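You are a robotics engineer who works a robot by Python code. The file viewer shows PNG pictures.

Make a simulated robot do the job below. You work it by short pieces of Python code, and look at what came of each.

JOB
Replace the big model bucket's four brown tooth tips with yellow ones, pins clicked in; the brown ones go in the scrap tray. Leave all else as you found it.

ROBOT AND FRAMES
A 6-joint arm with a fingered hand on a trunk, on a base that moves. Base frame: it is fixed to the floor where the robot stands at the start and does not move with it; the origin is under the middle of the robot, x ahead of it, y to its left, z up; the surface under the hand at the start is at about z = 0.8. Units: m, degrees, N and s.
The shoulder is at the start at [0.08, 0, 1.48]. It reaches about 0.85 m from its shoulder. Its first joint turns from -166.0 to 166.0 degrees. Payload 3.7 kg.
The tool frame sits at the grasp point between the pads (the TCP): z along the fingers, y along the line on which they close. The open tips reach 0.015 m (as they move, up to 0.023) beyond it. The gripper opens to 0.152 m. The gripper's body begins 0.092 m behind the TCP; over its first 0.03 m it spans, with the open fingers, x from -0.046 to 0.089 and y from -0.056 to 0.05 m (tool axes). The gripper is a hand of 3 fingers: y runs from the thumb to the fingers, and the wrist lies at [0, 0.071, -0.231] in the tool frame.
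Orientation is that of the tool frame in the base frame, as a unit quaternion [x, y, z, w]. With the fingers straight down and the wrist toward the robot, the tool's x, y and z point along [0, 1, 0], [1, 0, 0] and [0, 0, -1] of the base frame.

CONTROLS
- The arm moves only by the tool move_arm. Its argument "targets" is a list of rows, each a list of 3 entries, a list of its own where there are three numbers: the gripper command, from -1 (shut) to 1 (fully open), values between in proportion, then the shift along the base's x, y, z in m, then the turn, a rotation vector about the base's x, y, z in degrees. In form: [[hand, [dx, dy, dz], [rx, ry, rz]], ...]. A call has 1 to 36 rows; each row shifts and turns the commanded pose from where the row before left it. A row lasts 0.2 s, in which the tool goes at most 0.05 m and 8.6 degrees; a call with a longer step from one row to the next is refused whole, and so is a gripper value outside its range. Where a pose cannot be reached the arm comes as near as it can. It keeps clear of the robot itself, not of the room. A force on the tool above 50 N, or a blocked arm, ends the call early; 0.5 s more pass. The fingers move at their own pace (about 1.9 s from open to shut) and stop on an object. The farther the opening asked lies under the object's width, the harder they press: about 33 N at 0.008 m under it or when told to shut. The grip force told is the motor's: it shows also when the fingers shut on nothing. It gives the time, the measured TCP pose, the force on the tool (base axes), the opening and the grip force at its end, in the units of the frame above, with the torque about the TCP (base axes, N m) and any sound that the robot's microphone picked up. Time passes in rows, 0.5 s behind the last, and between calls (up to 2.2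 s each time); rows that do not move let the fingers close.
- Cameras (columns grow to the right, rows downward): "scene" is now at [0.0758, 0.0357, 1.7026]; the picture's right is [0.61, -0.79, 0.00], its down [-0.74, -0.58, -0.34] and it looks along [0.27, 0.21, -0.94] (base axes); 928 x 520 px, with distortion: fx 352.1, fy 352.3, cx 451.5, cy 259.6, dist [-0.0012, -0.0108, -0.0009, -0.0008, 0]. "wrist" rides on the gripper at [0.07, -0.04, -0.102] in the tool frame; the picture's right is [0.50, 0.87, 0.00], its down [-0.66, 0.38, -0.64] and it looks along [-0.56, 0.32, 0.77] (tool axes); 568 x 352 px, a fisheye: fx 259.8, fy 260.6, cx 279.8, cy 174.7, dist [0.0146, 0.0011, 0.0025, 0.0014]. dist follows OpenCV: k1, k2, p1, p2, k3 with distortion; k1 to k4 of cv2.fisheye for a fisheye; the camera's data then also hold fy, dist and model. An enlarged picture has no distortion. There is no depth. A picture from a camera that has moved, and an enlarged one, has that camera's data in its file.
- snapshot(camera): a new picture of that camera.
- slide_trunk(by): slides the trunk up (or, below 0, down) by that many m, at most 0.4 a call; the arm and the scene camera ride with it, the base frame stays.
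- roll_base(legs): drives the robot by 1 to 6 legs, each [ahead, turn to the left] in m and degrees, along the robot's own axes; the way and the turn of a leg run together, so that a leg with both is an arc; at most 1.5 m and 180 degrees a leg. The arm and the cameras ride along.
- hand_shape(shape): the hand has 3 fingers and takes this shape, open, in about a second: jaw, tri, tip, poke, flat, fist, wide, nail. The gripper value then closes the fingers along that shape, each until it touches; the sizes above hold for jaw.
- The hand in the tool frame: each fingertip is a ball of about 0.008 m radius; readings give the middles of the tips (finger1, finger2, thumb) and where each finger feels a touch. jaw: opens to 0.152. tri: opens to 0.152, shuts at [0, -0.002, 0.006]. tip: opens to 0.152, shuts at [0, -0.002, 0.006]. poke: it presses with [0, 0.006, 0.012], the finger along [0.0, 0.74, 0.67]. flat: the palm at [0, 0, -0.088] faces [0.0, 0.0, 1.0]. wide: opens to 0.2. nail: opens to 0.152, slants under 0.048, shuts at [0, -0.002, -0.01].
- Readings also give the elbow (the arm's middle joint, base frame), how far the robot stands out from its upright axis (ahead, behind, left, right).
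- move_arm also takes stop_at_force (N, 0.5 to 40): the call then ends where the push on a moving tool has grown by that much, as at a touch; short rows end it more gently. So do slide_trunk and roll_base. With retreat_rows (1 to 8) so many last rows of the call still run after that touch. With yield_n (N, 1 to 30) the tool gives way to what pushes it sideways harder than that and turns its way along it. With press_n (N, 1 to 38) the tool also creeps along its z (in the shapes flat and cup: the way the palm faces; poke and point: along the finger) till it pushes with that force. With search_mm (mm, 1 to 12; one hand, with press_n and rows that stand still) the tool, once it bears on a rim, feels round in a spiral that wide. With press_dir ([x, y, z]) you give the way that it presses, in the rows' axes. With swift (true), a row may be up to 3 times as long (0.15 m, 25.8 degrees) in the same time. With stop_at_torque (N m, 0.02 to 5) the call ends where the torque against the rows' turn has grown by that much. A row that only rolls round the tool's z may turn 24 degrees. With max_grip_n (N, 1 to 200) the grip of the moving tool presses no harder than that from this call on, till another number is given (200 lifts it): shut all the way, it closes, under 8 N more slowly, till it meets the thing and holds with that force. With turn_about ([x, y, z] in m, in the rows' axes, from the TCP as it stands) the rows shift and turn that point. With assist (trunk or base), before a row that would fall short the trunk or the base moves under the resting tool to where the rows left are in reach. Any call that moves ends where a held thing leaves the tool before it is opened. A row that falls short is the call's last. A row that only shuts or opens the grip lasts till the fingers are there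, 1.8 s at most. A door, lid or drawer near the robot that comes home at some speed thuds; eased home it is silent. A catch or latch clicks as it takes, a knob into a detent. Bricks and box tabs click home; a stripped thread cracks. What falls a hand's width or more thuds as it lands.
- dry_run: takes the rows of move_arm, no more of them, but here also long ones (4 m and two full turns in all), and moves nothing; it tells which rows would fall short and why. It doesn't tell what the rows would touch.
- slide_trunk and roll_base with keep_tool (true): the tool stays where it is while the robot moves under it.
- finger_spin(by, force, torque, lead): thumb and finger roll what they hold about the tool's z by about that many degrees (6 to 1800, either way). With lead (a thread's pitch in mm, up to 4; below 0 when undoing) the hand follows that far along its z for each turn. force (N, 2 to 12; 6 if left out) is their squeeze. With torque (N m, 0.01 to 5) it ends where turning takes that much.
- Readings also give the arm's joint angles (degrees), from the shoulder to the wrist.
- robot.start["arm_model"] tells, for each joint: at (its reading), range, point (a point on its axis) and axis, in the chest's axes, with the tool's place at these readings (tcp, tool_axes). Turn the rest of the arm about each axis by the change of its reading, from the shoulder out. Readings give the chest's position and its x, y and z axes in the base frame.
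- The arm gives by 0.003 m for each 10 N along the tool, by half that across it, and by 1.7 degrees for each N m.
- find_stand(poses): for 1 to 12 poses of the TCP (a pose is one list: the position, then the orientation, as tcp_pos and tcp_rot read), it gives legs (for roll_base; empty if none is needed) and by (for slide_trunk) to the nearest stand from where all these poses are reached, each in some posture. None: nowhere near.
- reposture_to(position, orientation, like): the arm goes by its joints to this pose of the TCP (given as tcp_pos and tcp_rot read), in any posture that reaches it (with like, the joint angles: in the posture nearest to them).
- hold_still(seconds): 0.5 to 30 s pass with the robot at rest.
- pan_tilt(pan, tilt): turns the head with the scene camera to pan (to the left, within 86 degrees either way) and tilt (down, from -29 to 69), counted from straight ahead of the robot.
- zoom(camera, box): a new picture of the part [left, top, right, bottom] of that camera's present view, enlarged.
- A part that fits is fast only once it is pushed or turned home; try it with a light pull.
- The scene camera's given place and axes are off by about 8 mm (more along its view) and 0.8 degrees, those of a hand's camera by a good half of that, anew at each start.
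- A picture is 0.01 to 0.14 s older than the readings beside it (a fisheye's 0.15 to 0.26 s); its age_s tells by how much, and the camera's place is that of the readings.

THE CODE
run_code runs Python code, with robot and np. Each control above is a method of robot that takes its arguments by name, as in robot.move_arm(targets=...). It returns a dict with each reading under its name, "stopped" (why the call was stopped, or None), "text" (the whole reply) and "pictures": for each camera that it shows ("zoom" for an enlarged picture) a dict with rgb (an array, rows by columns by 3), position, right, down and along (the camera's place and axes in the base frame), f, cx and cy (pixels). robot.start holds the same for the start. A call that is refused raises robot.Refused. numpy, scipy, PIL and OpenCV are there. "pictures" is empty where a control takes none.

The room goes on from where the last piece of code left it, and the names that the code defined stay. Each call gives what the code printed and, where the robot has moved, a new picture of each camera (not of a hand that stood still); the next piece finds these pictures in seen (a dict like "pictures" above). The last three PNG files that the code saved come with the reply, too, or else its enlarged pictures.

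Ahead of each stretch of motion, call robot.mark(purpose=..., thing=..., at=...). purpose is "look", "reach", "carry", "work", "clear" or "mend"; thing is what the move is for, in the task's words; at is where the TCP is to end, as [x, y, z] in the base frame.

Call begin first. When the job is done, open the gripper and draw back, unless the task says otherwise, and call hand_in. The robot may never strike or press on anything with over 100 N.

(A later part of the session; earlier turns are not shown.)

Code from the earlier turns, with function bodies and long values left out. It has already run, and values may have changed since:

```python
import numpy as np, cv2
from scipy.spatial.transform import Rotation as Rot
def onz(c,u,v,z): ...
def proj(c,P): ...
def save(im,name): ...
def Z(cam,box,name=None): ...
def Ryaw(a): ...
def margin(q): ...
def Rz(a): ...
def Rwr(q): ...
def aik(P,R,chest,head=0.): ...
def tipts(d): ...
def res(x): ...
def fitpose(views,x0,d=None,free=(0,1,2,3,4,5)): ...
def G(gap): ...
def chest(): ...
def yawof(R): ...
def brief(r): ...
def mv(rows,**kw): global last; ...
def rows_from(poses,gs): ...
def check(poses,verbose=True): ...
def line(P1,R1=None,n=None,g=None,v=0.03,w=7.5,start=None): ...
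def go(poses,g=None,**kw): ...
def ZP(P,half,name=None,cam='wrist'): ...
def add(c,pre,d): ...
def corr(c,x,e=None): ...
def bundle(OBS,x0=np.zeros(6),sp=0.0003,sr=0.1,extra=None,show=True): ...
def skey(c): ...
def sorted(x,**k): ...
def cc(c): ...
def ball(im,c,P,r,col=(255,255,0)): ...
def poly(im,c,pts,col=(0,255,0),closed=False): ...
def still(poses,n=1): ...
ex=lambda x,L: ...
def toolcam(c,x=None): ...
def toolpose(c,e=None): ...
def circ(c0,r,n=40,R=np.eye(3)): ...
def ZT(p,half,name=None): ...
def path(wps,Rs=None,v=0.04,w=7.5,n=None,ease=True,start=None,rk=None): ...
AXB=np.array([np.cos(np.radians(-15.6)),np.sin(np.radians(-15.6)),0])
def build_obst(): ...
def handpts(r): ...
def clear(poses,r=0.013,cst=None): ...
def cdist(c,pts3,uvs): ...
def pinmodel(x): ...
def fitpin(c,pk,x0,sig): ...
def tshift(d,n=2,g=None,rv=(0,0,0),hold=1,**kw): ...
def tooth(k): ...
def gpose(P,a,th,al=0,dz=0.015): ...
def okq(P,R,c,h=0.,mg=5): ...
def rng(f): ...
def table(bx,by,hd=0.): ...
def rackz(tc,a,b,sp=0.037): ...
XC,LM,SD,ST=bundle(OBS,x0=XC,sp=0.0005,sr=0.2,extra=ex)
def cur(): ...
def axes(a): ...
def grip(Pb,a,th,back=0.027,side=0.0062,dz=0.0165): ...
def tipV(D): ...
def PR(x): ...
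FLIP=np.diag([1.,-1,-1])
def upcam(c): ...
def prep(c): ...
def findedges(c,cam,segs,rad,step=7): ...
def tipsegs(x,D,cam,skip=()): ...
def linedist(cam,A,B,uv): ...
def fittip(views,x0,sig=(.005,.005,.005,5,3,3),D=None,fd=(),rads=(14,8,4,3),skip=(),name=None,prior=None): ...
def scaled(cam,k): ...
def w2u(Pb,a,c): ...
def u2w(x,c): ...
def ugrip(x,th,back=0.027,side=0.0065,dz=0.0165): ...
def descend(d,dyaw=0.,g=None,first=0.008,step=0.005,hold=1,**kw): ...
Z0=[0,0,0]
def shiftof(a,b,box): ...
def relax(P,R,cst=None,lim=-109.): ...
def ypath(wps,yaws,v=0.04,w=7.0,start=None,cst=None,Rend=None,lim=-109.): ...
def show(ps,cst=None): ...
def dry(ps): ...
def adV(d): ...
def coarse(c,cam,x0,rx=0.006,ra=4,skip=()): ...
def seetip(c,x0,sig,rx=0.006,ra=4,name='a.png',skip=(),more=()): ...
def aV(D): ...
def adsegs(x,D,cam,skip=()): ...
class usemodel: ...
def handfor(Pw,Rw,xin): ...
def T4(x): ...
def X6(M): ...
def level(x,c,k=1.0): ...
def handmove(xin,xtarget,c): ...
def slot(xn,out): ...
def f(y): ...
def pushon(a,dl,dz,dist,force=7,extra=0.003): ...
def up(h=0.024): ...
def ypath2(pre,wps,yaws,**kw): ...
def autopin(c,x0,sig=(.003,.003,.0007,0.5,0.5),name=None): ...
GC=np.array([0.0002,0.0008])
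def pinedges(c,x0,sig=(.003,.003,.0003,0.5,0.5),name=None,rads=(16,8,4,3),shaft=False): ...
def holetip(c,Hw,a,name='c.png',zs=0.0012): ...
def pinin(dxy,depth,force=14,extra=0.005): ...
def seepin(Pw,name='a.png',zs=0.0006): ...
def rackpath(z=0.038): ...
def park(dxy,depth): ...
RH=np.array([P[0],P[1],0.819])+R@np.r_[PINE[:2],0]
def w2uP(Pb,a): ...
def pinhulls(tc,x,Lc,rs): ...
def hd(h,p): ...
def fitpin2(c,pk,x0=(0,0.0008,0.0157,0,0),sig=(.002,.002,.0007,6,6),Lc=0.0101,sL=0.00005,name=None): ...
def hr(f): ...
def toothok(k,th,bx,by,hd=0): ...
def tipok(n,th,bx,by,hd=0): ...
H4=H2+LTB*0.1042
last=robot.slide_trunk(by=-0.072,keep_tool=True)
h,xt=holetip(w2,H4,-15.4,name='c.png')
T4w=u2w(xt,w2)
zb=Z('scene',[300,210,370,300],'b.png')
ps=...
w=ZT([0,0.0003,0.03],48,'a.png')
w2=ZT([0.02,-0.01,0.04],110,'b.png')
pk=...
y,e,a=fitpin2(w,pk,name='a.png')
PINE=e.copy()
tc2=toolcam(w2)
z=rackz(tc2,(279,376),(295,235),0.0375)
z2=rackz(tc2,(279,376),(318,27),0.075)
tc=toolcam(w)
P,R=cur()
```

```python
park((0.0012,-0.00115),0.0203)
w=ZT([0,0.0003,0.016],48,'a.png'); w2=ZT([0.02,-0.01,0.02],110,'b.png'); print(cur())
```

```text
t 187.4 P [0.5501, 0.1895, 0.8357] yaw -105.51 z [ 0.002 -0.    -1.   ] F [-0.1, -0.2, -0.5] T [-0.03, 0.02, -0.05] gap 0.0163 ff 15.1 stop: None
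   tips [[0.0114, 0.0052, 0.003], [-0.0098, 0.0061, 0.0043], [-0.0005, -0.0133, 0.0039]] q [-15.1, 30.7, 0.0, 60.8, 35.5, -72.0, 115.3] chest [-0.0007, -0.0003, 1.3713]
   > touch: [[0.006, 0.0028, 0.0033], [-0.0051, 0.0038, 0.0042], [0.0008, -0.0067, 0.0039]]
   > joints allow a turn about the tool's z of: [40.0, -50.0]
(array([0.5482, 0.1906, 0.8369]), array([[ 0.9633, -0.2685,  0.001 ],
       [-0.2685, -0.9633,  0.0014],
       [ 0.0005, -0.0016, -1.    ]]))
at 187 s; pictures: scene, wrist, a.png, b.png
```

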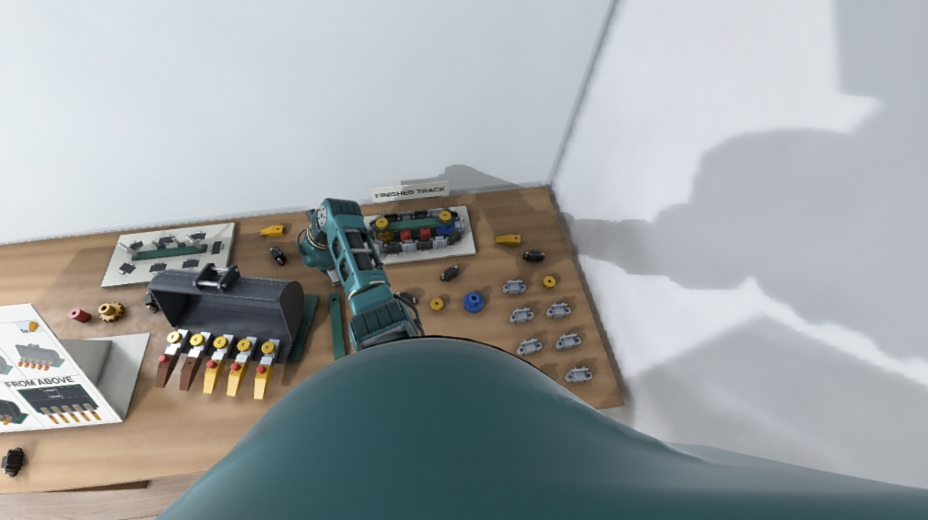

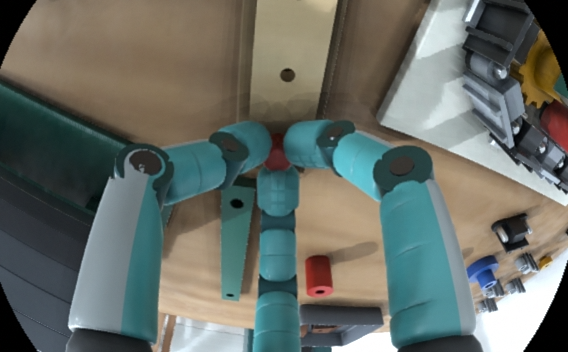

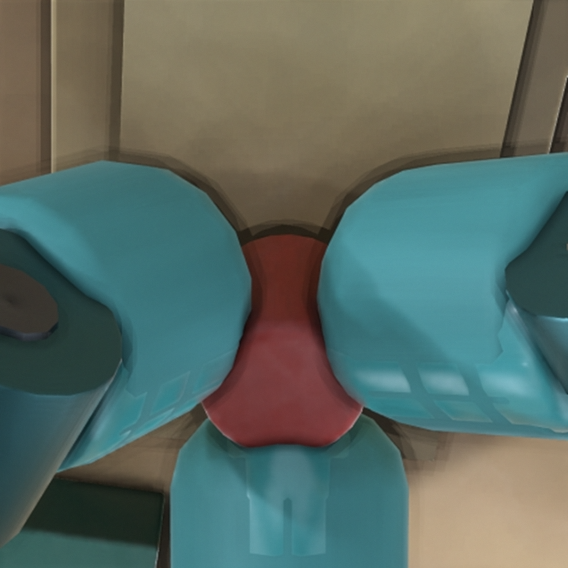

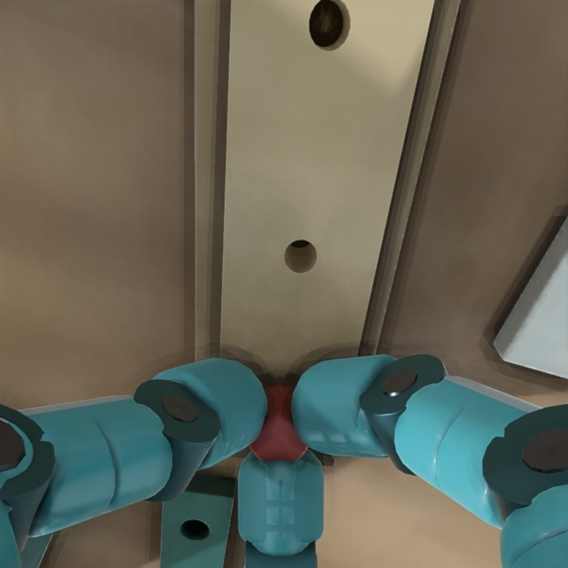

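```python
RH=np.array([0.5475,0.1895,0.8196])
T4b=np.array([0.3843,0.4853,0.8377])
Pg,Rg=grip(T4b,-15.6,0,0.0255,0.0095,0.0166); Pg=Pg-Rg@np.r_[GC,0]; hov=Pg+[0,0,0.030]
ps=ypath2(up(0.024),[[0.51,0.18,0.905],[0.41,0.195,0.927],[0.34,0.30,0.922],[0.342,0.42,0.912],hov],[-105.5]*5+[-105.6])
check(ps); clear(ps[3:],0.032); print(len(ps))
if dry(ps):
    robot.mark(purpose='clear',thing='pin of tooth 4',at=[0.548,0.19,0.861])
    mv([[G(0.022),Z0,Z0],[G(0.028),[0,0,0.001],Z0]],max_grip_n=200)
    ps=ypath2(up(0.024),[[0.51,0.18,0.905],[0.41,0.195,0.927],[0.34,0.30,0.922],[0.342,0.42,0.912],hov],[-105.5]*5+[-105.6])
    ps=still(ps,3); n=len(ps)-1
    robot.mark(purpose='reach',thing='brown tip of tooth 4',at=[float(v) for v in Pg])
    go(ps,[G(0.028)]*3+[G(0.046)]*(n-3))
    P,R=cur(); w=ZT(R.T@(T4b-AXB*0.025+[0,0,0.01]-P),72)
    x=seetip(w,w2uP(T4b,-15.6)+[0,0,0,0,0.8,0],(.003,.003,.0012,2,1,1),rx=0.004,ra=1,name='a.png'); print(u2w(x,w))
    print(ugrip(x,0,0.0255,0.0095,0.0166))
```

```text
q min [-58.   8.  61.  12. -95. 115.] max [-15.  35. 117.  36. -60. 162.] max step [ 7.  5. 12.  4.  7.  5.] margin 9.9
clearance (np.float64(0.0198), 4, 32, array([0.427, 0.256, 0.976]), array([0.436, 0.276, 0.95 ]))
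17
dry: every row is in reach
t 188.7 P [0.5492, 0.19, 0.8382] yaw -105.51 z [ 0.002 -0.    -1.   ] F [0.4, -0.4, 0.1] T [-0.03, 0.02, 0.0] gap 0.0279 ff 0.1 stop: None
   tips [[0.0173, 0.0097, 0.0044], [-0.0166, 0.01, 0.0055], [0.0005, -0.02, 0.0056]] q [-15.0, 30.6, 0.0, 61.2, 35.5, -72.3, 115.3] chest [-0.0008, -0.0004, 1.3713]
   > joints allow a turn about the tool's z of: [40.0, -50.0]
t 192.6 P [0.3596, 0.4826, 0.8828] yaw -105.51 z [ 0.002 -0.    -1.   ] F [-1.0, 0.4, 0.1] T [-0.03, 0.03, 0.0] gap 0.046 ff 0.1 stop: None
   tips [[0.0267, 0.0157, 0.0065], [-0.0276, 0.0139, 0.0059], [0.0, -0.031, 0.0061]] q [-57.9, 35.2, 0.0, 62.8, 12.2, -59.7, 160.9] chest [-0.0008, -0.0002, 1.3713]
   > mean force: [0.02, 0.24, -0.36]
   > joints allow a turn about the tool's z of: [0.0, -60.0]
tip mm [ 25.96   8.91 -45.73] yaw,pitch,roll [-0.17 -1.23 -0.27] sd [0.18 0.09 0.38] [0.14 0.2  0.21] n 219 rms 0.52 {}
[  0.3858   0.4852   0.8386 -15.756   -1.361   -0.1752]
(array([0.0004, 0.0005, 0.0291]), np.float64(-0.17320990826550542))
at 193 s; pictures: scene, wrist, a.png
```

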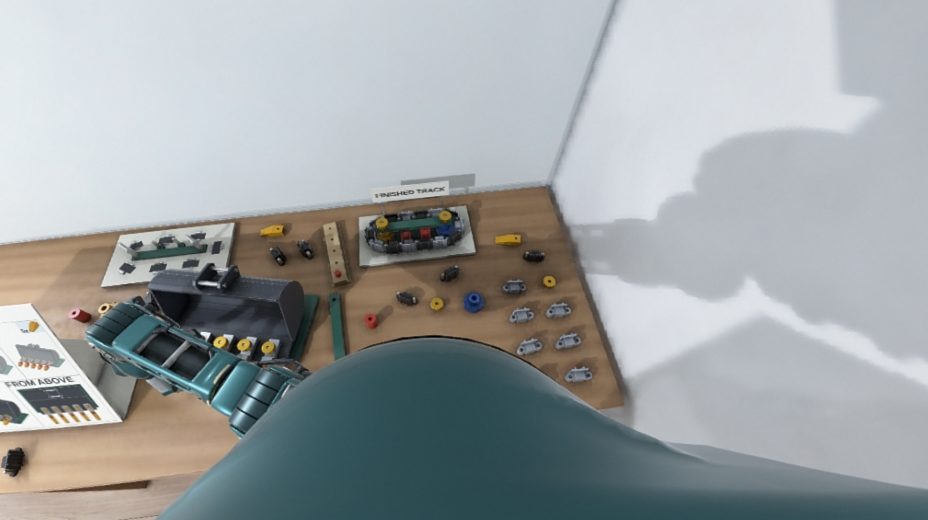

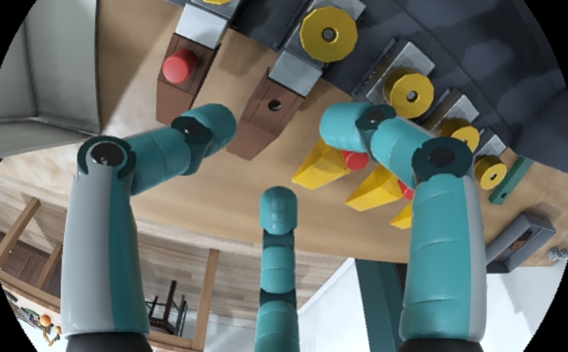

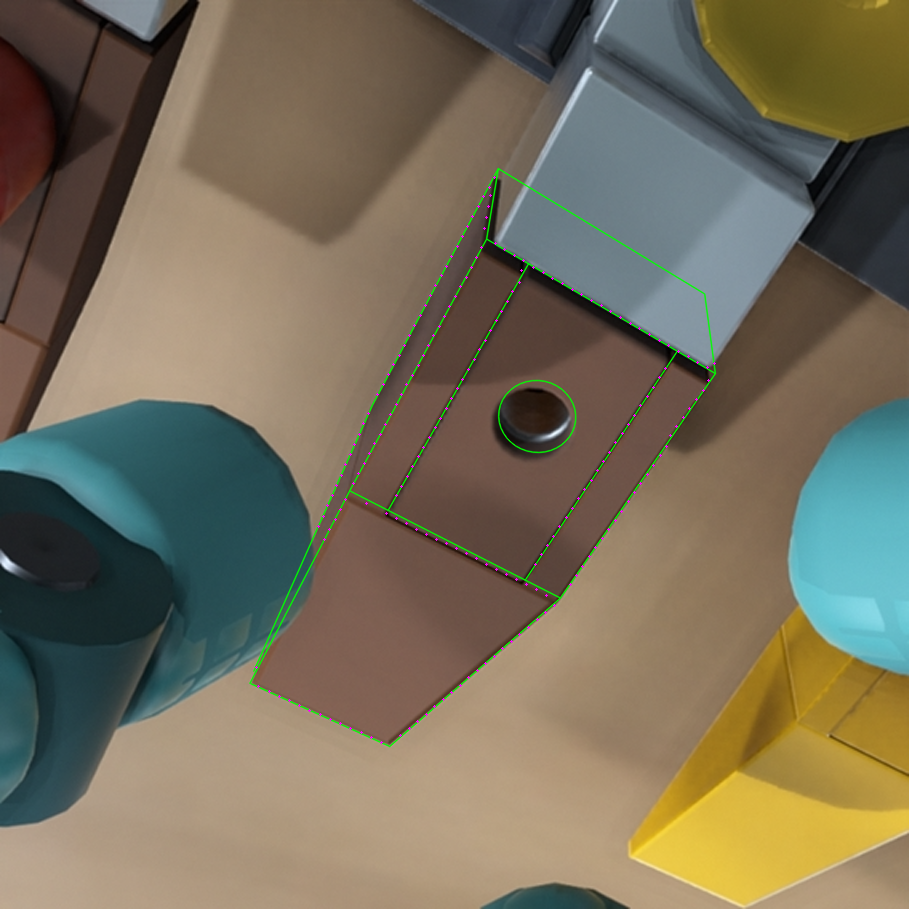

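```python
descend([-0.0003,-0.0002,0.0297],stop_at_force=3,hold=0)
if last['stopped'] is None:
    mv([[-1,Z0,Z0]]*5,max_grip_n=18)
w=ZT([0.008,-0.009,0.008],72,'a.png')
```

```text
t 194.3 P [0.3591, 0.4843, 0.854] yaw -105.51 z [ 0.002 -0.    -1.   ] F [-0.3, 0.6, -0.8] T [0.0, 0.01, -0.01] gap 0.046 ff 0.0 stop: None
   tips [[0.0267, 0.0157, 0.0065], [-0.0276, 0.0139, 0.0059], [0.0, -0.031, 0.0061]] q [-58.0, 35.7, 0.0, 55.5, 13.1, -53.0, 159.2] chest [-0.0008, -0.0002, 1.3713]
   > joints allow a turn about the tool's z of: [10.0, -50.0]
t 196.4 P [0.3586, 0.4828, 0.854] yaw -105.63 z [-0.006  0.003 -1.   ] F [-0.1, -3.3, 0.6] T [-0.03, -0.01, -0.08] gap 0.029 ff 17.6 stop: None
   tips [[0.0091, 0.0052, 0.0028], [-0.0083, 0.0041, 0.0014], [0.0004, -0.0293, 0.0059]] q [-57.8, 35.6, 0.0, 55.6, 13.6, -53.3, 159.1] chest [-0.0014, -0.0005, 1.3703]
   > mean force: [-0.05, -0.62, 0.3]
   > touch: [[0.0082, -0.0004, 0.0068], [-0.0075, -0.0017, 0.0055], [0.0, -0.0235, 0.0061]]
   > joints allow a turn about the tool's z of: [10.0, -50.0]
at 196 s; pictures: scene, wrist, a.png
```

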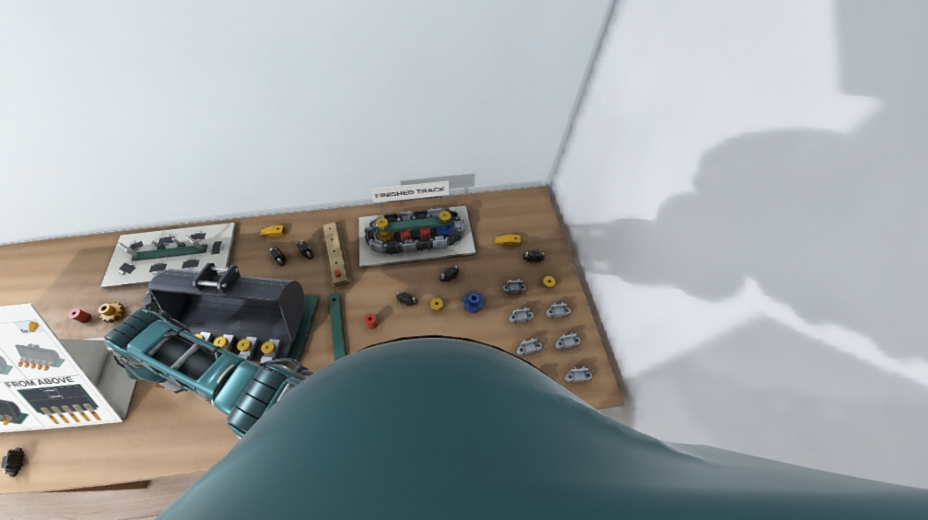

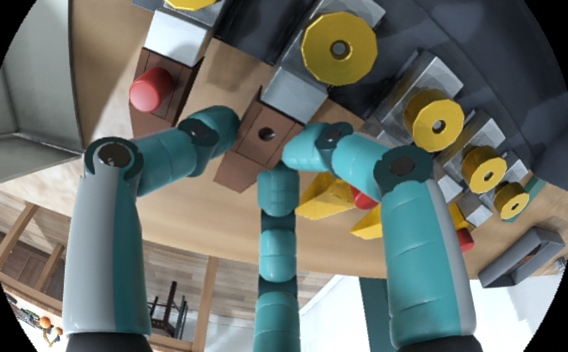

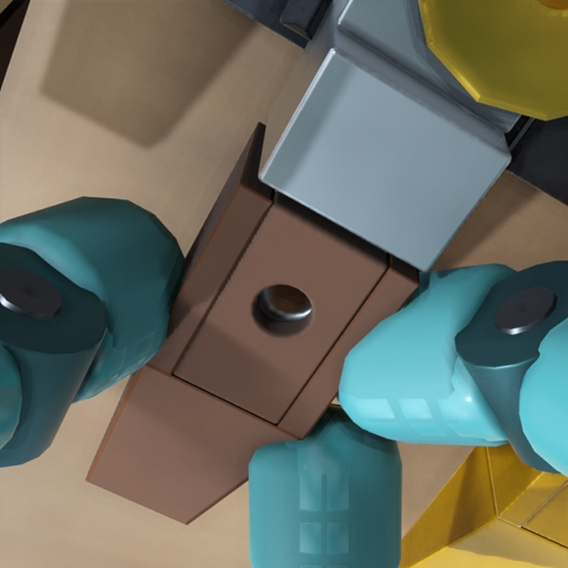

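```python
robot.mark(purpose='work',thing='brown tip of tooth 4',at=[0.326,0.492,0.854])
d=-AXB
mv([[-1,list(map(float,d*0.003)),Z0]]*2+[[-1,list(map(float,d*0.0047)),Z0]]*6,stop_at_force=15)
w=ZT([0.008,-0.009,0.008],72)
xg=seetip(w,[0.0257,0.0115,-0.016,0,0,0],(.004,.004,.0015,4,3,3),rx=0.003,ra=2,name='a.png')
N4=np.array([0.3843,0.4853,0.8465,-15.4])
x0=w2uP(N4[:3],N4[3])+[0,0,0,0,0.8,0]; wn=ZT(FLIP@(PR(x0)@[-0.007,0,0.002]+x0[:3]),62)
with usemodel(): xn=seetip(wn,x0,(.003,.003,.0012,2,0.5,0.5),rx=0.005,ra=1,name='b.png',skip=(('FL','FR'),('nrL','nrR')))
print(u2w(xn,wn), X6(np.linalg.inv(T4(xn))@T4(xg)))
```

```text
t 198.5 P [0.3251, 0.4931, 0.853] yaw -105.52 z [-0.006  0.003 -1.   ] F [0.9, 0.9, -0.3] T [-0.01, 0.0, 0.01] gap 0.0304 ff 17.8 stop: None
   tips [[0.0091, 0.0052, 0.0028], [-0.0083, 0.0041, 0.0014], [-0.0003, -0.0276, 0.0059]] q [-61.7, 33.7, 0.0, 59.1, 10.5, -54.0, 164.1] chest [0.0002, 0.0003, 1.3716]
   > touch: [[0.009, 0.0, 0.0061], [-0.008, -0.0012, 0.0053], [-0.0003, -0.022, 0.0065]]
   > joints allow a turn about the tool's z of: [0.0, -60.0]
tip mm [ 23.87  11.04 -15.86] yaw,pitch,roll [ 0.39 -0.77 -2.04] sd [0.1  0.06 0.19] [0.09 0.12 0.18] n 241 rms 0.40 {}
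tip mm [58.91  9.34 -7.63] yaw,pitch,roll [-0.35 -0.42 -0.06] sd [0.04 0.05 0.15] [0.13 0.29 0.23] n 239 rms 0.51 {}
[  0.3839   0.487    0.8449 -15.9941   0.0003  -0.0799] [-0.0351  0.0015 -0.008   0.7456 -0.3496 -1.9801]
at 198 s; pictures: scene, wrist, a.png, b.png
```

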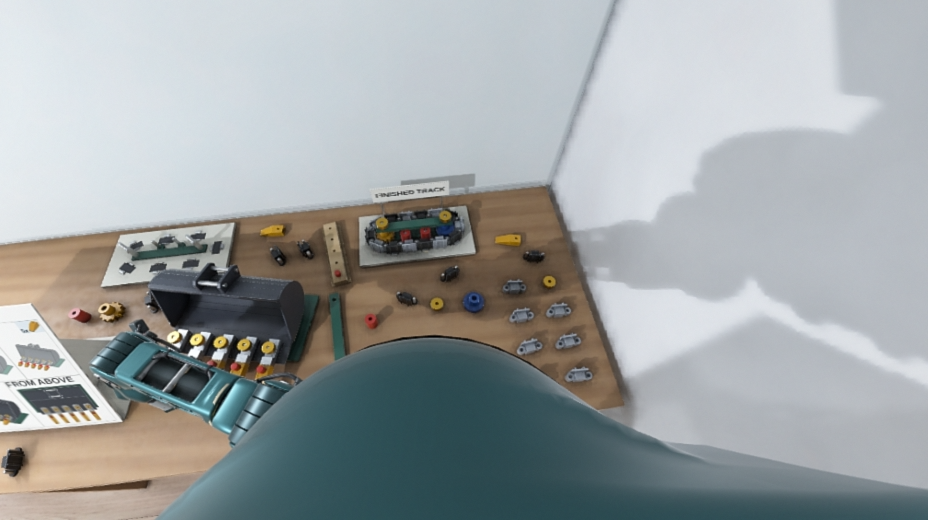

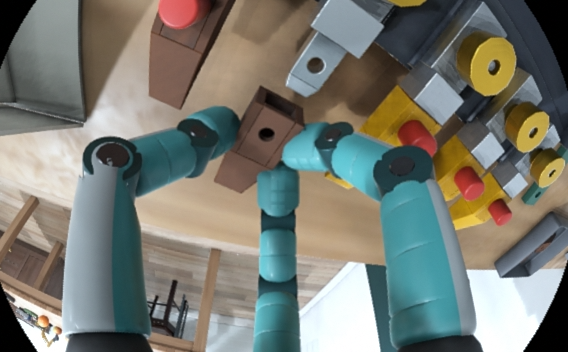

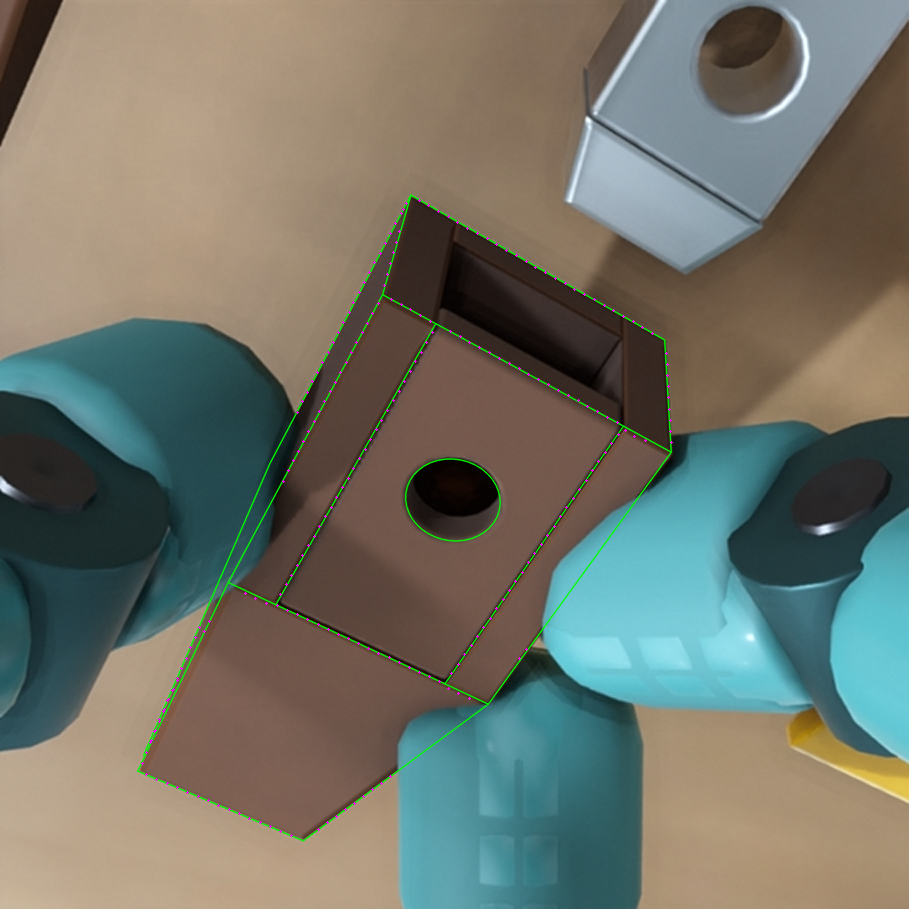

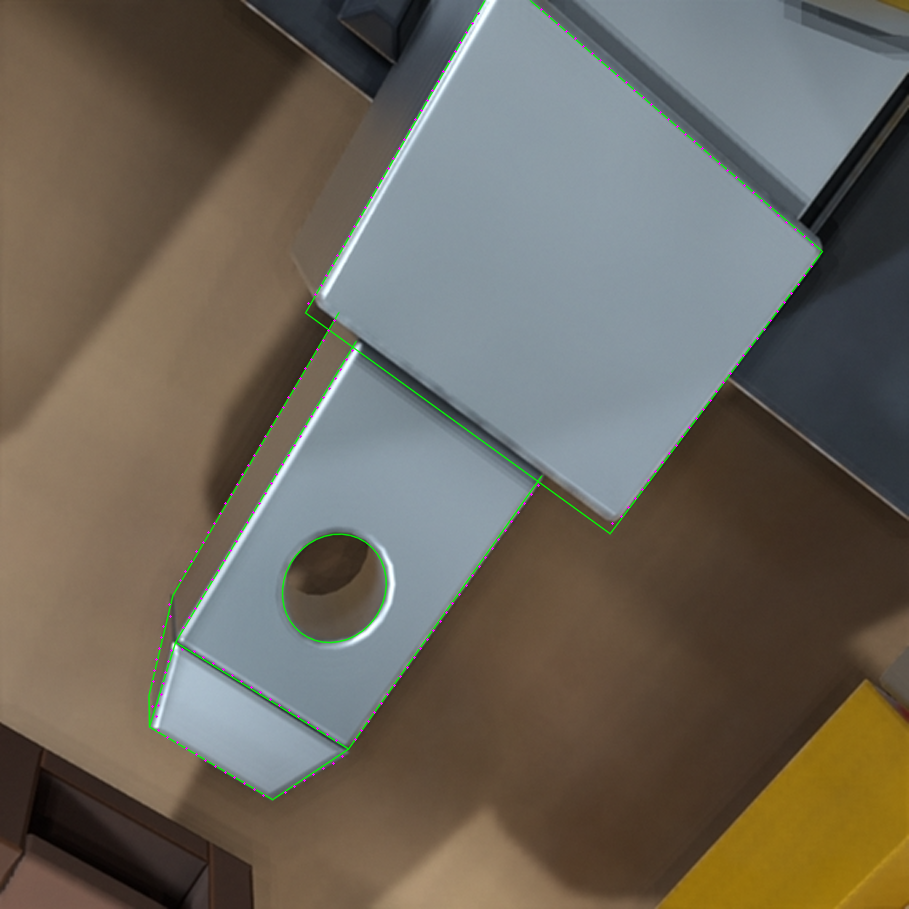

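```python
N4=np.array([0.3839,0.487,0.8452,-15.8]); xb4=xg.copy()
for a in (0,-5,-10):
    Ph,Rh=handfor([0.2495,-0.008,0.845],Rz(a),xg); c,h=chest(); print(a,Ph,yawof(Rh),aik(Ph,Rh,c,h)[0].round(0))
Ph,Rh=handfor([0.2495,-0.007,0.845],Rz(-2),xg); Rh=Ryaw(yawof(Rh))
P,R=cur()
ps=ypath([P+[0.001,-0.002,0.024],[0.322,0.45,0.90],[0.305,0.30,0.902],[0.29,0.12,0.892],Ph+[0.012,0.01,0.01],Ph],[-105.5,-105.5,-105,-105,-104,-96,yawof(Rh)])
show(ps); clear(ps,0.02); dry(ps)
```

```text
0 [ 0.2258 -0.0194  0.8608] -90.39233981547245 [  34.  -20.  128.   44. -126.   78.]
-5 [ 0.2249 -0.0173  0.8608] -95.39233981547245 [  34.  -21.  129.   44. -123.   81.]
-10 [ 0.2241 -0.0151  0.8608] -100.39233981547245 [  35.  -22.  130.   44. -120.   84.]
[0.324  0.4936 0.8534] yaw -106 tilt 0 [-62.  34.  59.  10. -54. 165.]
[0.3248 0.493  0.8673] yaw -106 tilt 0 [-62.  33.  62.  10. -57. 165.]
[0.3241 0.4767 0.8919] yaw -105 tilt 0 [-61.  31.  73.  10. -65. 165.]
[0.321  0.4387 0.9004] yaw -105 tilt 0 [-59.  25.  85.  11. -71. 164.]
[0.3167 0.3994 0.9012] yaw -105 tilt 0 [-57.  19.  95.  12. -75. 163.]
[0.3118 0.3601 0.9018] yaw -105 tilt 0 [-54.  13. 103.  14. -79. 161.]
[0.3072 0.3209 0.902 ] yaw -105 tilt 0 [-50.   8. 111.  16. -82. 158.]
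[0.3034 0.2815 0.9018] yaw -105 tilt 0 [-46.   3. 117.  18. -84. 155.]
[0.3006 0.2421 0.9006] yaw -105 tilt 0 [-41.  -2. 122.  21. -86. 151.]
[0.2981 0.2027 0.8985] yaw -105 tilt 0 [-34.  -6. 126.  25. -88. 145.]
code55:37: RuntimeWarning: invalid value encountered in arccos
  s=aik(p,R,c,h); print(p,'yaw %.0f tilt %.0f'%(yawof(R),np.degrees(np.arccos(-R[2,2]))),s[0].round(0) if s else None)
[0.295  0.1633 0.8956] yaw -104 tilt nan [-26. -10. 129.  29. -91. 138.]
[0.2906 0.1242 0.8924] yaw -104 tilt 0 [-16. -14. 132.  34. -94. 130.]
[0.2823 0.0857 0.8888] yaw -103 tilt 0 [ -5. -16. 133.  38. -99. 121.]
[0.2692 0.0487 0.8844] yaw -102 tilt 0 [   7.  -19.  134.   42. -106.  110.]
[0.2519 0.0138 0.8778] yaw -102 tilt 4 [  21.  -24.  135.   43. -109.   95.]
[ 0.2344 -0.0107  0.8687] yaw -103 tilt 10 [  34.  -30.  136.   42. -108.   79.]
[ 0.2254 -0.0176  0.8608] yaw -102 tilt 11 [  39.  -32.  135.   41. -109.   71.]
clearance (np.float64(0.0447), 0, 8, array([0.362, 0.455, 0.898]), array([0.402, 0.427, 0.866]))
dry: would fall short: row 14, 15, 16 (row 14: the arm would meet the robot's body; short by 0.021 m and 2.0 degrees; the last pose is in reach with the trunk moved by 0.1 m; with assist the robot looks for a place from which the rows are in reach)
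at 198 s; pictures: scene, wrist
```

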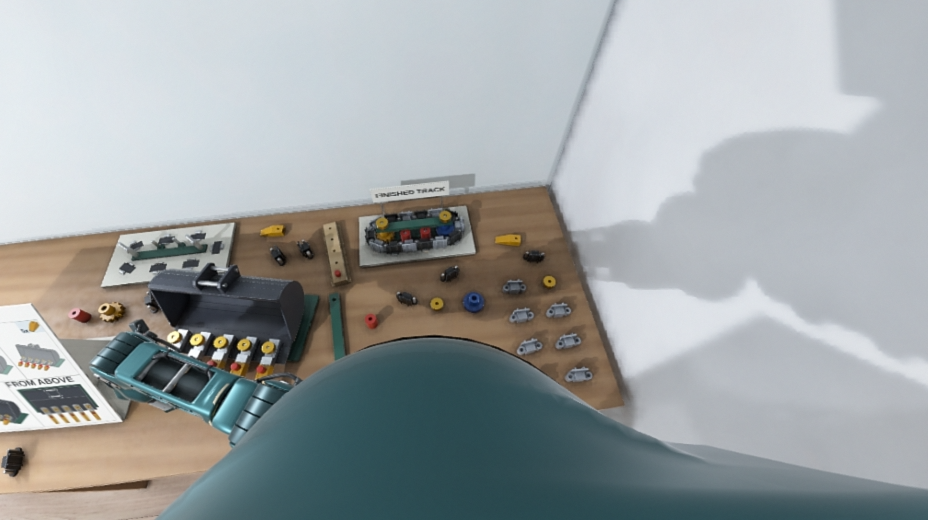

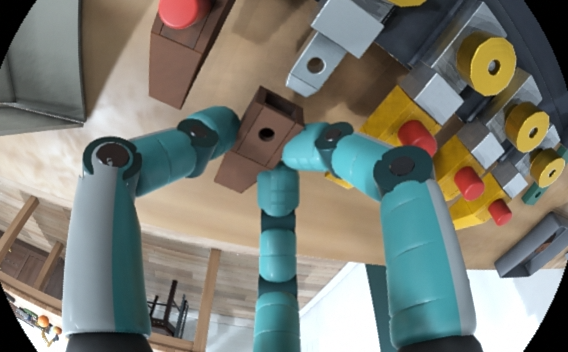

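```python
def bestlean(Pb,a,cst,xin,maxl=30,q2min=-19.5):
    c,h=cst; best=None
    ctr=np.array(Pb)-axes(a)[0]*0.028
    for ln in np.arange(0,maxl+1,2.):
        for d in (np.arange(0,360,15) if ln else [0]):
            L=Rot.from_rotvec(np.radians(ln)*np.array([-np.sin(np.radians(d)),np.cos(np.radians(d)),0])).as_matrix()
            Ph,Rh=handfor(ctr+L@(np.array(Pb)-ctr),L@Rz(a),xin); s=aik(Ph,Rh,c,h)
            if s and margin(s[0])>4 and (s[0][1]>q2min or abs(s[0][0])>62) and s[0][2]>32: return ln,d,Ph,Rh,s[0].round(0)
    return None
for hh in (1.371,1.41,1.44,1.47):
    cst=(np.array([0,0,hh]),0.)
    for nm,Pb,a in [('right -78',[0.289,0.003,0.835],-78),('right -84',[0.289,0.002,0.835],-84),('upleft -85',[0.199,0.029,0.835],-85),('left -80',[0.225,0.0,0.835],-80),('edge 0',[0.2495,-0.008,0.835],0),('mid 0',[0.249,0.016,0.835],0),('diag -45',[0.241,-0.006,0.835],-48),('diag -60',[0.236,-0.008,0.835],-60)]:
        b=bestlean(Pb,a,cst,xg); print(hh,nm,None if b is None else (b[0],b[1],b[2],b[4]))
```

```text
1.371 right -78 (np.float64(16.0), np.int64(330), array([0.2768, 0.0215, 0.8517]), array([ 10., -19., 128.,  19., -83., 165.]))
1.371 right -84 (np.float64(20.0), np.int64(60), array([0.2781, 0.0296, 0.8533]), array([ -29.,  -19.,  127.,  -24.,  -84., -165.]))
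1.371 upleft -85 (np.float64(2.0), np.int64(105), array([0.1854, 0.0522, 0.8508]), array([ -64.,  -43.,  136.,  -38.,  -73., -117.]))
1.371 left -80 (np.float64(12.0), np.int64(135), array([0.2073, 0.0237, 0.8498]), array([ -67.,  -45.,  134.,  -47.,  -71., -117.]))
1.371 edge 0 None
1.371 mid 0 (np.float64(24.0), np.int64(75), array([0.2272, 0.0116, 0.8535]), array([  -9.,  -19.,  129.,   21., -111.,  110.]))
1.371 diag -45 (np.float64(12.0), np.int64(195), array([0.2136, 0.0032, 0.8487]), array([ 63., -40., 131.,  53., -99.,  79.]))
1.371 diag -60 (np.float64(12.0), np.int64(180), array([0.2111, 0.0068, 0.8488]), array([ 62., -46., 132.,  53., -86.,  82.]))
1.41 right -78 (np.float64(16.0), np.int64(345), array([0.2774, 0.0226, 0.8524]), array([  4., -19., 120.,  14., -76., 167.]))
1.41 right -84 (np.float64(18.0), np.int64(45), array([0.279 , 0.0282, 0.8536]), array([ -22.,  -19.,  120.,  -17.,  -76., -167.]))
1.41 upleft -85 (np.float64(2.0), np.int64(105), array([0.1854, 0.0522, 0.8508]), array([ -64.,  -42.,  128.,  -39.,  -67., -112.]))
1.41 left -80 (np.float64(12.0), np.int64(135), array([0.2073, 0.0237, 0.8498]), array([ -67.,  -43.,  125.,  -50.,  -66., -111.]))
1.41 edge 0 (np.float64(28.0), np.int64(165), array([ 0.2178, -0.0173,  0.8523]), array([  63.,  -38.,  124.,   37., -107.,   22.]))
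1.41 mid 0 (np.float64(16.0), np.int64(60), array([0.2276, 0.0086, 0.8523]), array([   4.,  -19.,  120.,   29., -108.,   97.]))
1.41 diag -45 (np.float64(12.0), np.int64(195), array([0.2136, 0.0032, 0.8487]), array([ 63., -39., 122.,  52., -95.,  73.]))
1.41 diag -60 (np.float64(12.0), np.int64(180), array([0.2111, 0.0068, 0.8488]), array([ 62., -44., 123.,  53., -82.,  77.]))
1.44 right -78 (np.float64(16.0), np.int64(345), array([0.2774, 0.0226, 0.8524]), array([  4., -19., 113.,  15., -69., 165.]))
1.44 right -84 (np.float64(18.0), np.int64(45), array([0.279 , 0.0282, 0.8536]), array([ -22.,  -19.,  113.,  -17.,  -70., -165.]))
1.44 upleft -85 (np.float64(2.0), np.int64(105), array([0.1854, 0.0522, 0.8508]), array([ -64.,  -41.,  121.,  -41.,  -63., -108.]))
1.44 left -80 (np.float64(12.0), np.int64(135), array([0.2073, 0.0237, 0.8498]), array([ -67.,  -42.,  117.,  -52.,  -62., -107.]))
1.44 edge 0 (np.float64(8.0), np.int64(45), array([ 0.2274, -0.0179,  0.8513]), array([  23.,  -19.,  112.,   33., -111.,   77.]))
1.44 mid 0 (np.float64(4.0), np.int64(345), array([0.2263, 0.0043, 0.8502]), array([  26.,  -19.,  110.,   39., -111.,   75.]))
1.44 diag -45 (np.float64(12.0), np.int64(195), array([0.2136, 0.0032, 0.8487]), array([ 63., -37., 115.,  52., -91.,  68.]))
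1.44 diag -60 (np.float64(12.0), np.int64(180), array([0.2111, 0.0068, 0.8488]), array([ 62., -42., 116.,  54., -79.,  72.]))
1.47 right -78 (np.float64(16.0), np.int64(330), array([0.2768, 0.0215, 0.8517]), array([ 10., -19., 106.,  22., -63., 157.]))
1.47 right -84 (np.float64(16.0), np.int64(330), array([0.2791, 0.0221, 0.852 ]), array([  7., -19., 107.,  16., -61., 167.]))
1.47 upleft -85 (np.float64(2.0), np.int64(105), array([0.1854, 0.0522, 0.8508]), array([ -64.,  -39.,  113.,  -43.,  -59., -103.]))
1.47 left -80 (np.float64(12.0), np.int64(135), array([0.2073, 0.0237, 0.8498]), array([ -67.,  -40.,  110.,  -54.,  -59., -102.]))
1.47 edge 0 (np.float64(0.0), 0, array([ 0.2258, -0.0194,  0.8508]), array([  33.,  -19.,  104.,   36., -108.,   61.]))
1.47 mid 0 (np.float64(4.0), np.int64(0), array([0.2264, 0.0046, 0.8504]), array([  24.,  -19.,  104.,   37., -105.,   71.]))
1.47 diag -45 (np.float64(12.0), np.int64(195), array([0.2136, 0.0032, 0.8487]), array([ 63., -35., 107.,  52., -87.,  64.]))
1.47 diag -60 (np.float64(12.0), np.int64(180), array([0.2111, 0.0068, 0.8488]), array([ 62., -40., 109.,  55., -75.,  68.]))
at 198 s; pictures: none, as the robot has not moved
```

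```python
robot.mark(purpose='carry',thing='brown tip of tooth 4',at=[0.227,-0.018,0.85])
last=robot.slide_trunk(by=0.1); brief(last)
Ph,Rh=handfor([0.2505,-0.007,0.846],Rz(-2),xg); Rh=Ryaw(yawof(Rh))
ps=ypath([[0.31,0.33,0.935],[0.29,0.13,0.90],Ph+[0.014,0.016,0.011],Ph],[-105.5,-105,-102,-94,yawof(Rh)],lim=-111.)
show(ps); clear(ps,0.02); dry(ps)
```

```text
t 200.3 P [0.326, 0.4925, 0.9531] yaw -105.52 z [-0.006  0.003 -1.   ] F [-0.8, -0.1, 0.1] T [0.0, -0.03, -0.02] gap 0.0305 ff 18.1 stop: None
   tips [[0.0091, 0.0052, 0.0028], [-0.0083, 0.0041, 0.0014], [-0.0003, -0.0276, 0.0059]] q [-61.7, 33.7, 0.0, 60.0, 10.4, -54.7, 164.3] chest [0.0, 0.0004, 1.4676]
   > touch: [[0.0092, -0.0009, 0.0063], [-0.0087, -0.0009, 0.0054], [-0.0001, -0.0231, 0.006]]
[0.3248 0.4931 0.9539] yaw -106 tilt 0 [-62.  34.  60.  10. -55. 165.]
[0.3236 0.48   0.9527] yaw -106 tilt 0 [-61.  31.  65.  10. -57. 164.]
[0.321  0.4502 0.9497] yaw -106 tilt 0 [-60.  25.  74.  11. -60. 163.]
[0.3177 0.413  0.9456] yaw -105 tilt 0 [-57.  19.  83.  12. -64. 161.]
[0.3143 0.3759 0.9411] yaw -105 tilt 0 [-55.  13.  90.  14. -66. 159.]
[0.3108 0.3388 0.9362] yaw -105 tilt 0 [-52.   8.  97.  16. -68. 156.]
[0.3075 0.3018 0.9309] yaw -105 tilt 0 [-48.   3. 102.  18. -69. 152.]
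[0.3045 0.2648 0.9249] yaw -104 tilt 0 [-43.  -2. 106.  21. -70. 147.]
[0.3016 0.2279 0.9184] yaw -104 tilt 0 [-38.  -6. 109.  25. -71. 141.]
[0.2981 0.1912 0.9117] yaw -103 tilt nan [-31. -10. 112.  29. -73. 133.]
[0.2937 0.1545 0.9047] yaw -103 tilt 0 [-23. -14. 113.  33. -76. 124.]
[0.2878 0.1181 0.8978] yaw -102 tilt nan [-14. -17. 114.  36. -80. 115.]
[0.2782 0.0822 0.892 ] yaw -100 tilt nan [ -4. -19. 114.  39. -85. 104.]
[0.2654 0.0474 0.8861] yaw -98 tilt 0 [  7. -20. 114.  40. -92.  93.]
[0.2496 0.0143 0.8783] yaw -95 tilt 0 [  19.  -21.  113.   39. -100.   80.]
[ 0.2343 -0.0094  0.8683] yaw -93 tilt 0 [  28.  -21.  111.   37. -105.   70.]
[ 0.2264 -0.0176  0.8618] yaw -92 tilt 0 [  32.  -21.  109.   36. -107.   65.]
clearance (np.float64(0.0643), 5, 36, array([0.393, 0.36 , 1.044]), array([0.464, 0.372, 0.992]))
dry: every row is in reach
at 200 s; pictures: scene, wrist
```

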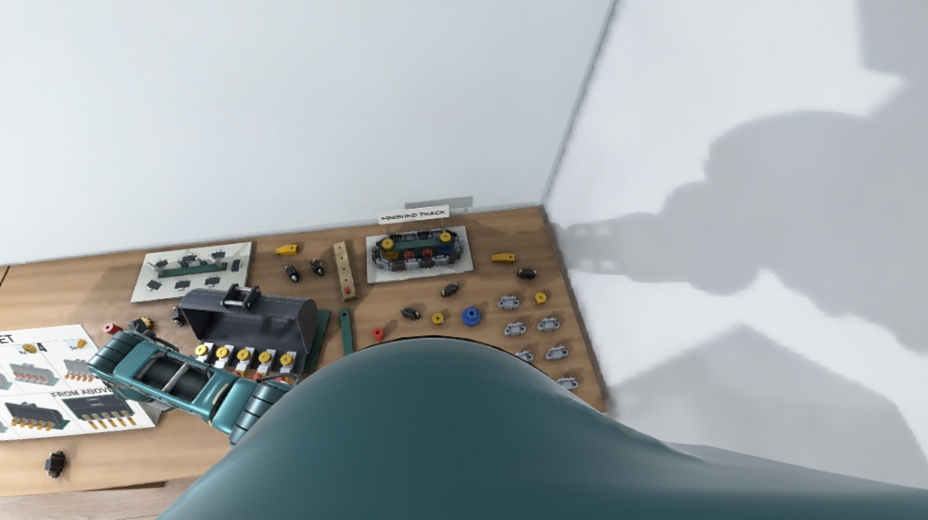

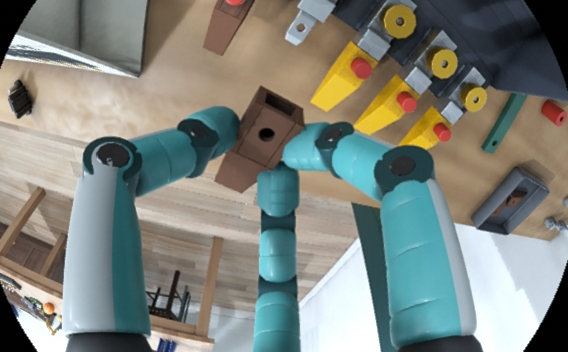

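```python
go(still(ps,2))
w=ZT([0.0,-0.02,0.045],130,'a.png'); print(cur())
```

```text
t 204.4 P [0.2273, -0.0175, 0.8616] yaw -92.18 z [ 0.002  0.004 -1.   ] F [-0.8, 0.0, -0.3] T [0.01, -0.01, 0.01] gap 0.0303 ff 17.9 stop: None
   tips [[0.0091, 0.0052, 0.0028], [-0.0083, 0.0041, 0.0014], [-0.0003, -0.0276, 0.0059]] q [31.8, -21.2, 0.0, 109.2, 35.9, -106.8, 65.2] chest [-0.0001, -0.0, 1.4676]
   > mean force: [0.04, 0.08, -0.6]
   > touch: [[0.0093, -0.0002, 0.0059], [-0.0087, -0.0003, 0.0045], [0.0002, -0.0227, 0.0053]]
   > joints allow a turn about the tool's z of: [0.0, -20.0]
(array([ 0.2261, -0.0172,  0.8624]), array([[ 0.9992, -0.0402,  0.0033],
       [-0.0402, -0.9992,  0.0025],
       [ 0.0032, -0.0027, -1.    ]]))
at 204 s; pictures: scene, wrist, a.png
```

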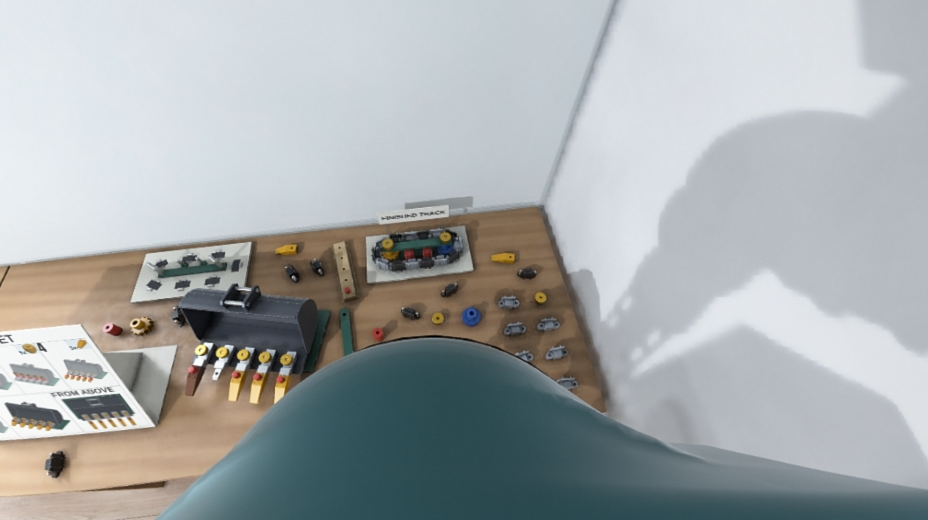

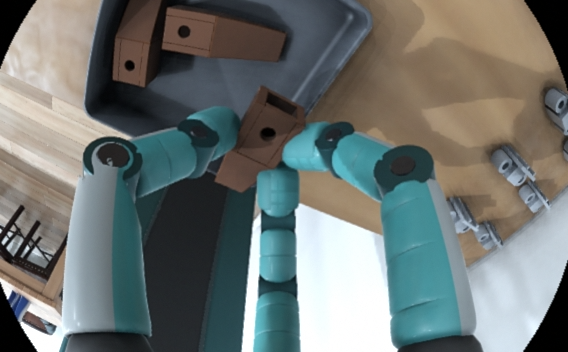

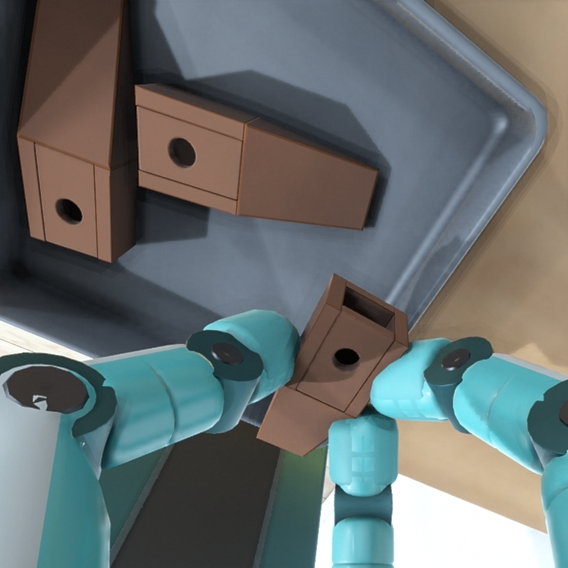

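```python
ww=corr(w,XC)
for n,(u,v,z) in dict(floorR1=(398,295,.805),floorR2=(490,135,.805),rimR1=(418,335,.832),rimR2=(535,150,.832),b1p1=(378,170,.807),b1p2=(363,229,.807),b1r1=(140,186,.823),b1r2=(136,104,.823),b1m=(237,214,.823),b2r=(113,263,.823),b2r2=(30,236,.823),floorN1=(20,270,.805),floorN2=(200,315,.805),rimN1=(0,318,.832),rimN2=(95,350,.832)).items(): print(n,onz(ww,u,v,z))
print(u2w(xg,w))
c=seen['wrist']; im=corr(dict(c,tcp_pos=np.array(last['tcp_pos'])),XC); I=cv2.resize(c['rgb'],None,fx=2,fy=2)
for z,col in ((0.805,(0,255,0)),(0.832,(255,0,0))):
    q=proj(im,np.vstack([np.linspace(a,b,20) for a,b in zip([[.18,-.022,z],[.303,-.022,z],[.303,.097,z],[.18,.097,z]],[[.303,-.022,z],[.303,.097,z],[.18,.097,z],[.18,-.022,z]])]))
    cv2.polylines(I,[np.round(q*2).astype(np.int32)],True,col,1)
save(I,'b.png')
```

```text
floorR1 [ 0.2404 -0.025   0.805 ]
floorR2 [ 0.2963 -0.024   0.805 ]
rimR1 [ 0.2409 -0.0308  0.832 ]
rimR2 [ 0.2985 -0.0291  0.832 ]
b1p1 [0.2729 0.0015 0.807 ]
b1p2 [ 0.2554 -0.0024  0.807 ]
b1r1 [0.2399 0.0608 0.823 ]
b1r2 [0.2589 0.0648 0.823 ]
b1m [0.2457 0.0342 0.823 ]
b2r [0.2133 0.0649 0.823 ]
b2r2 [0.21   0.0884 0.823 ]
floorN1 [0.1841 0.1011 0.805 ]
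floorN2 [0.1973 0.0388 0.805 ]
rimN1 [0.1826 0.0918 0.832 ]
rimN2 [0.1844 0.0633 0.832 ]
[ 0.251  -0.0072  0.8464 -1.9136 -0.949  -1.8934]
at 204 s; pictures: b.png
```

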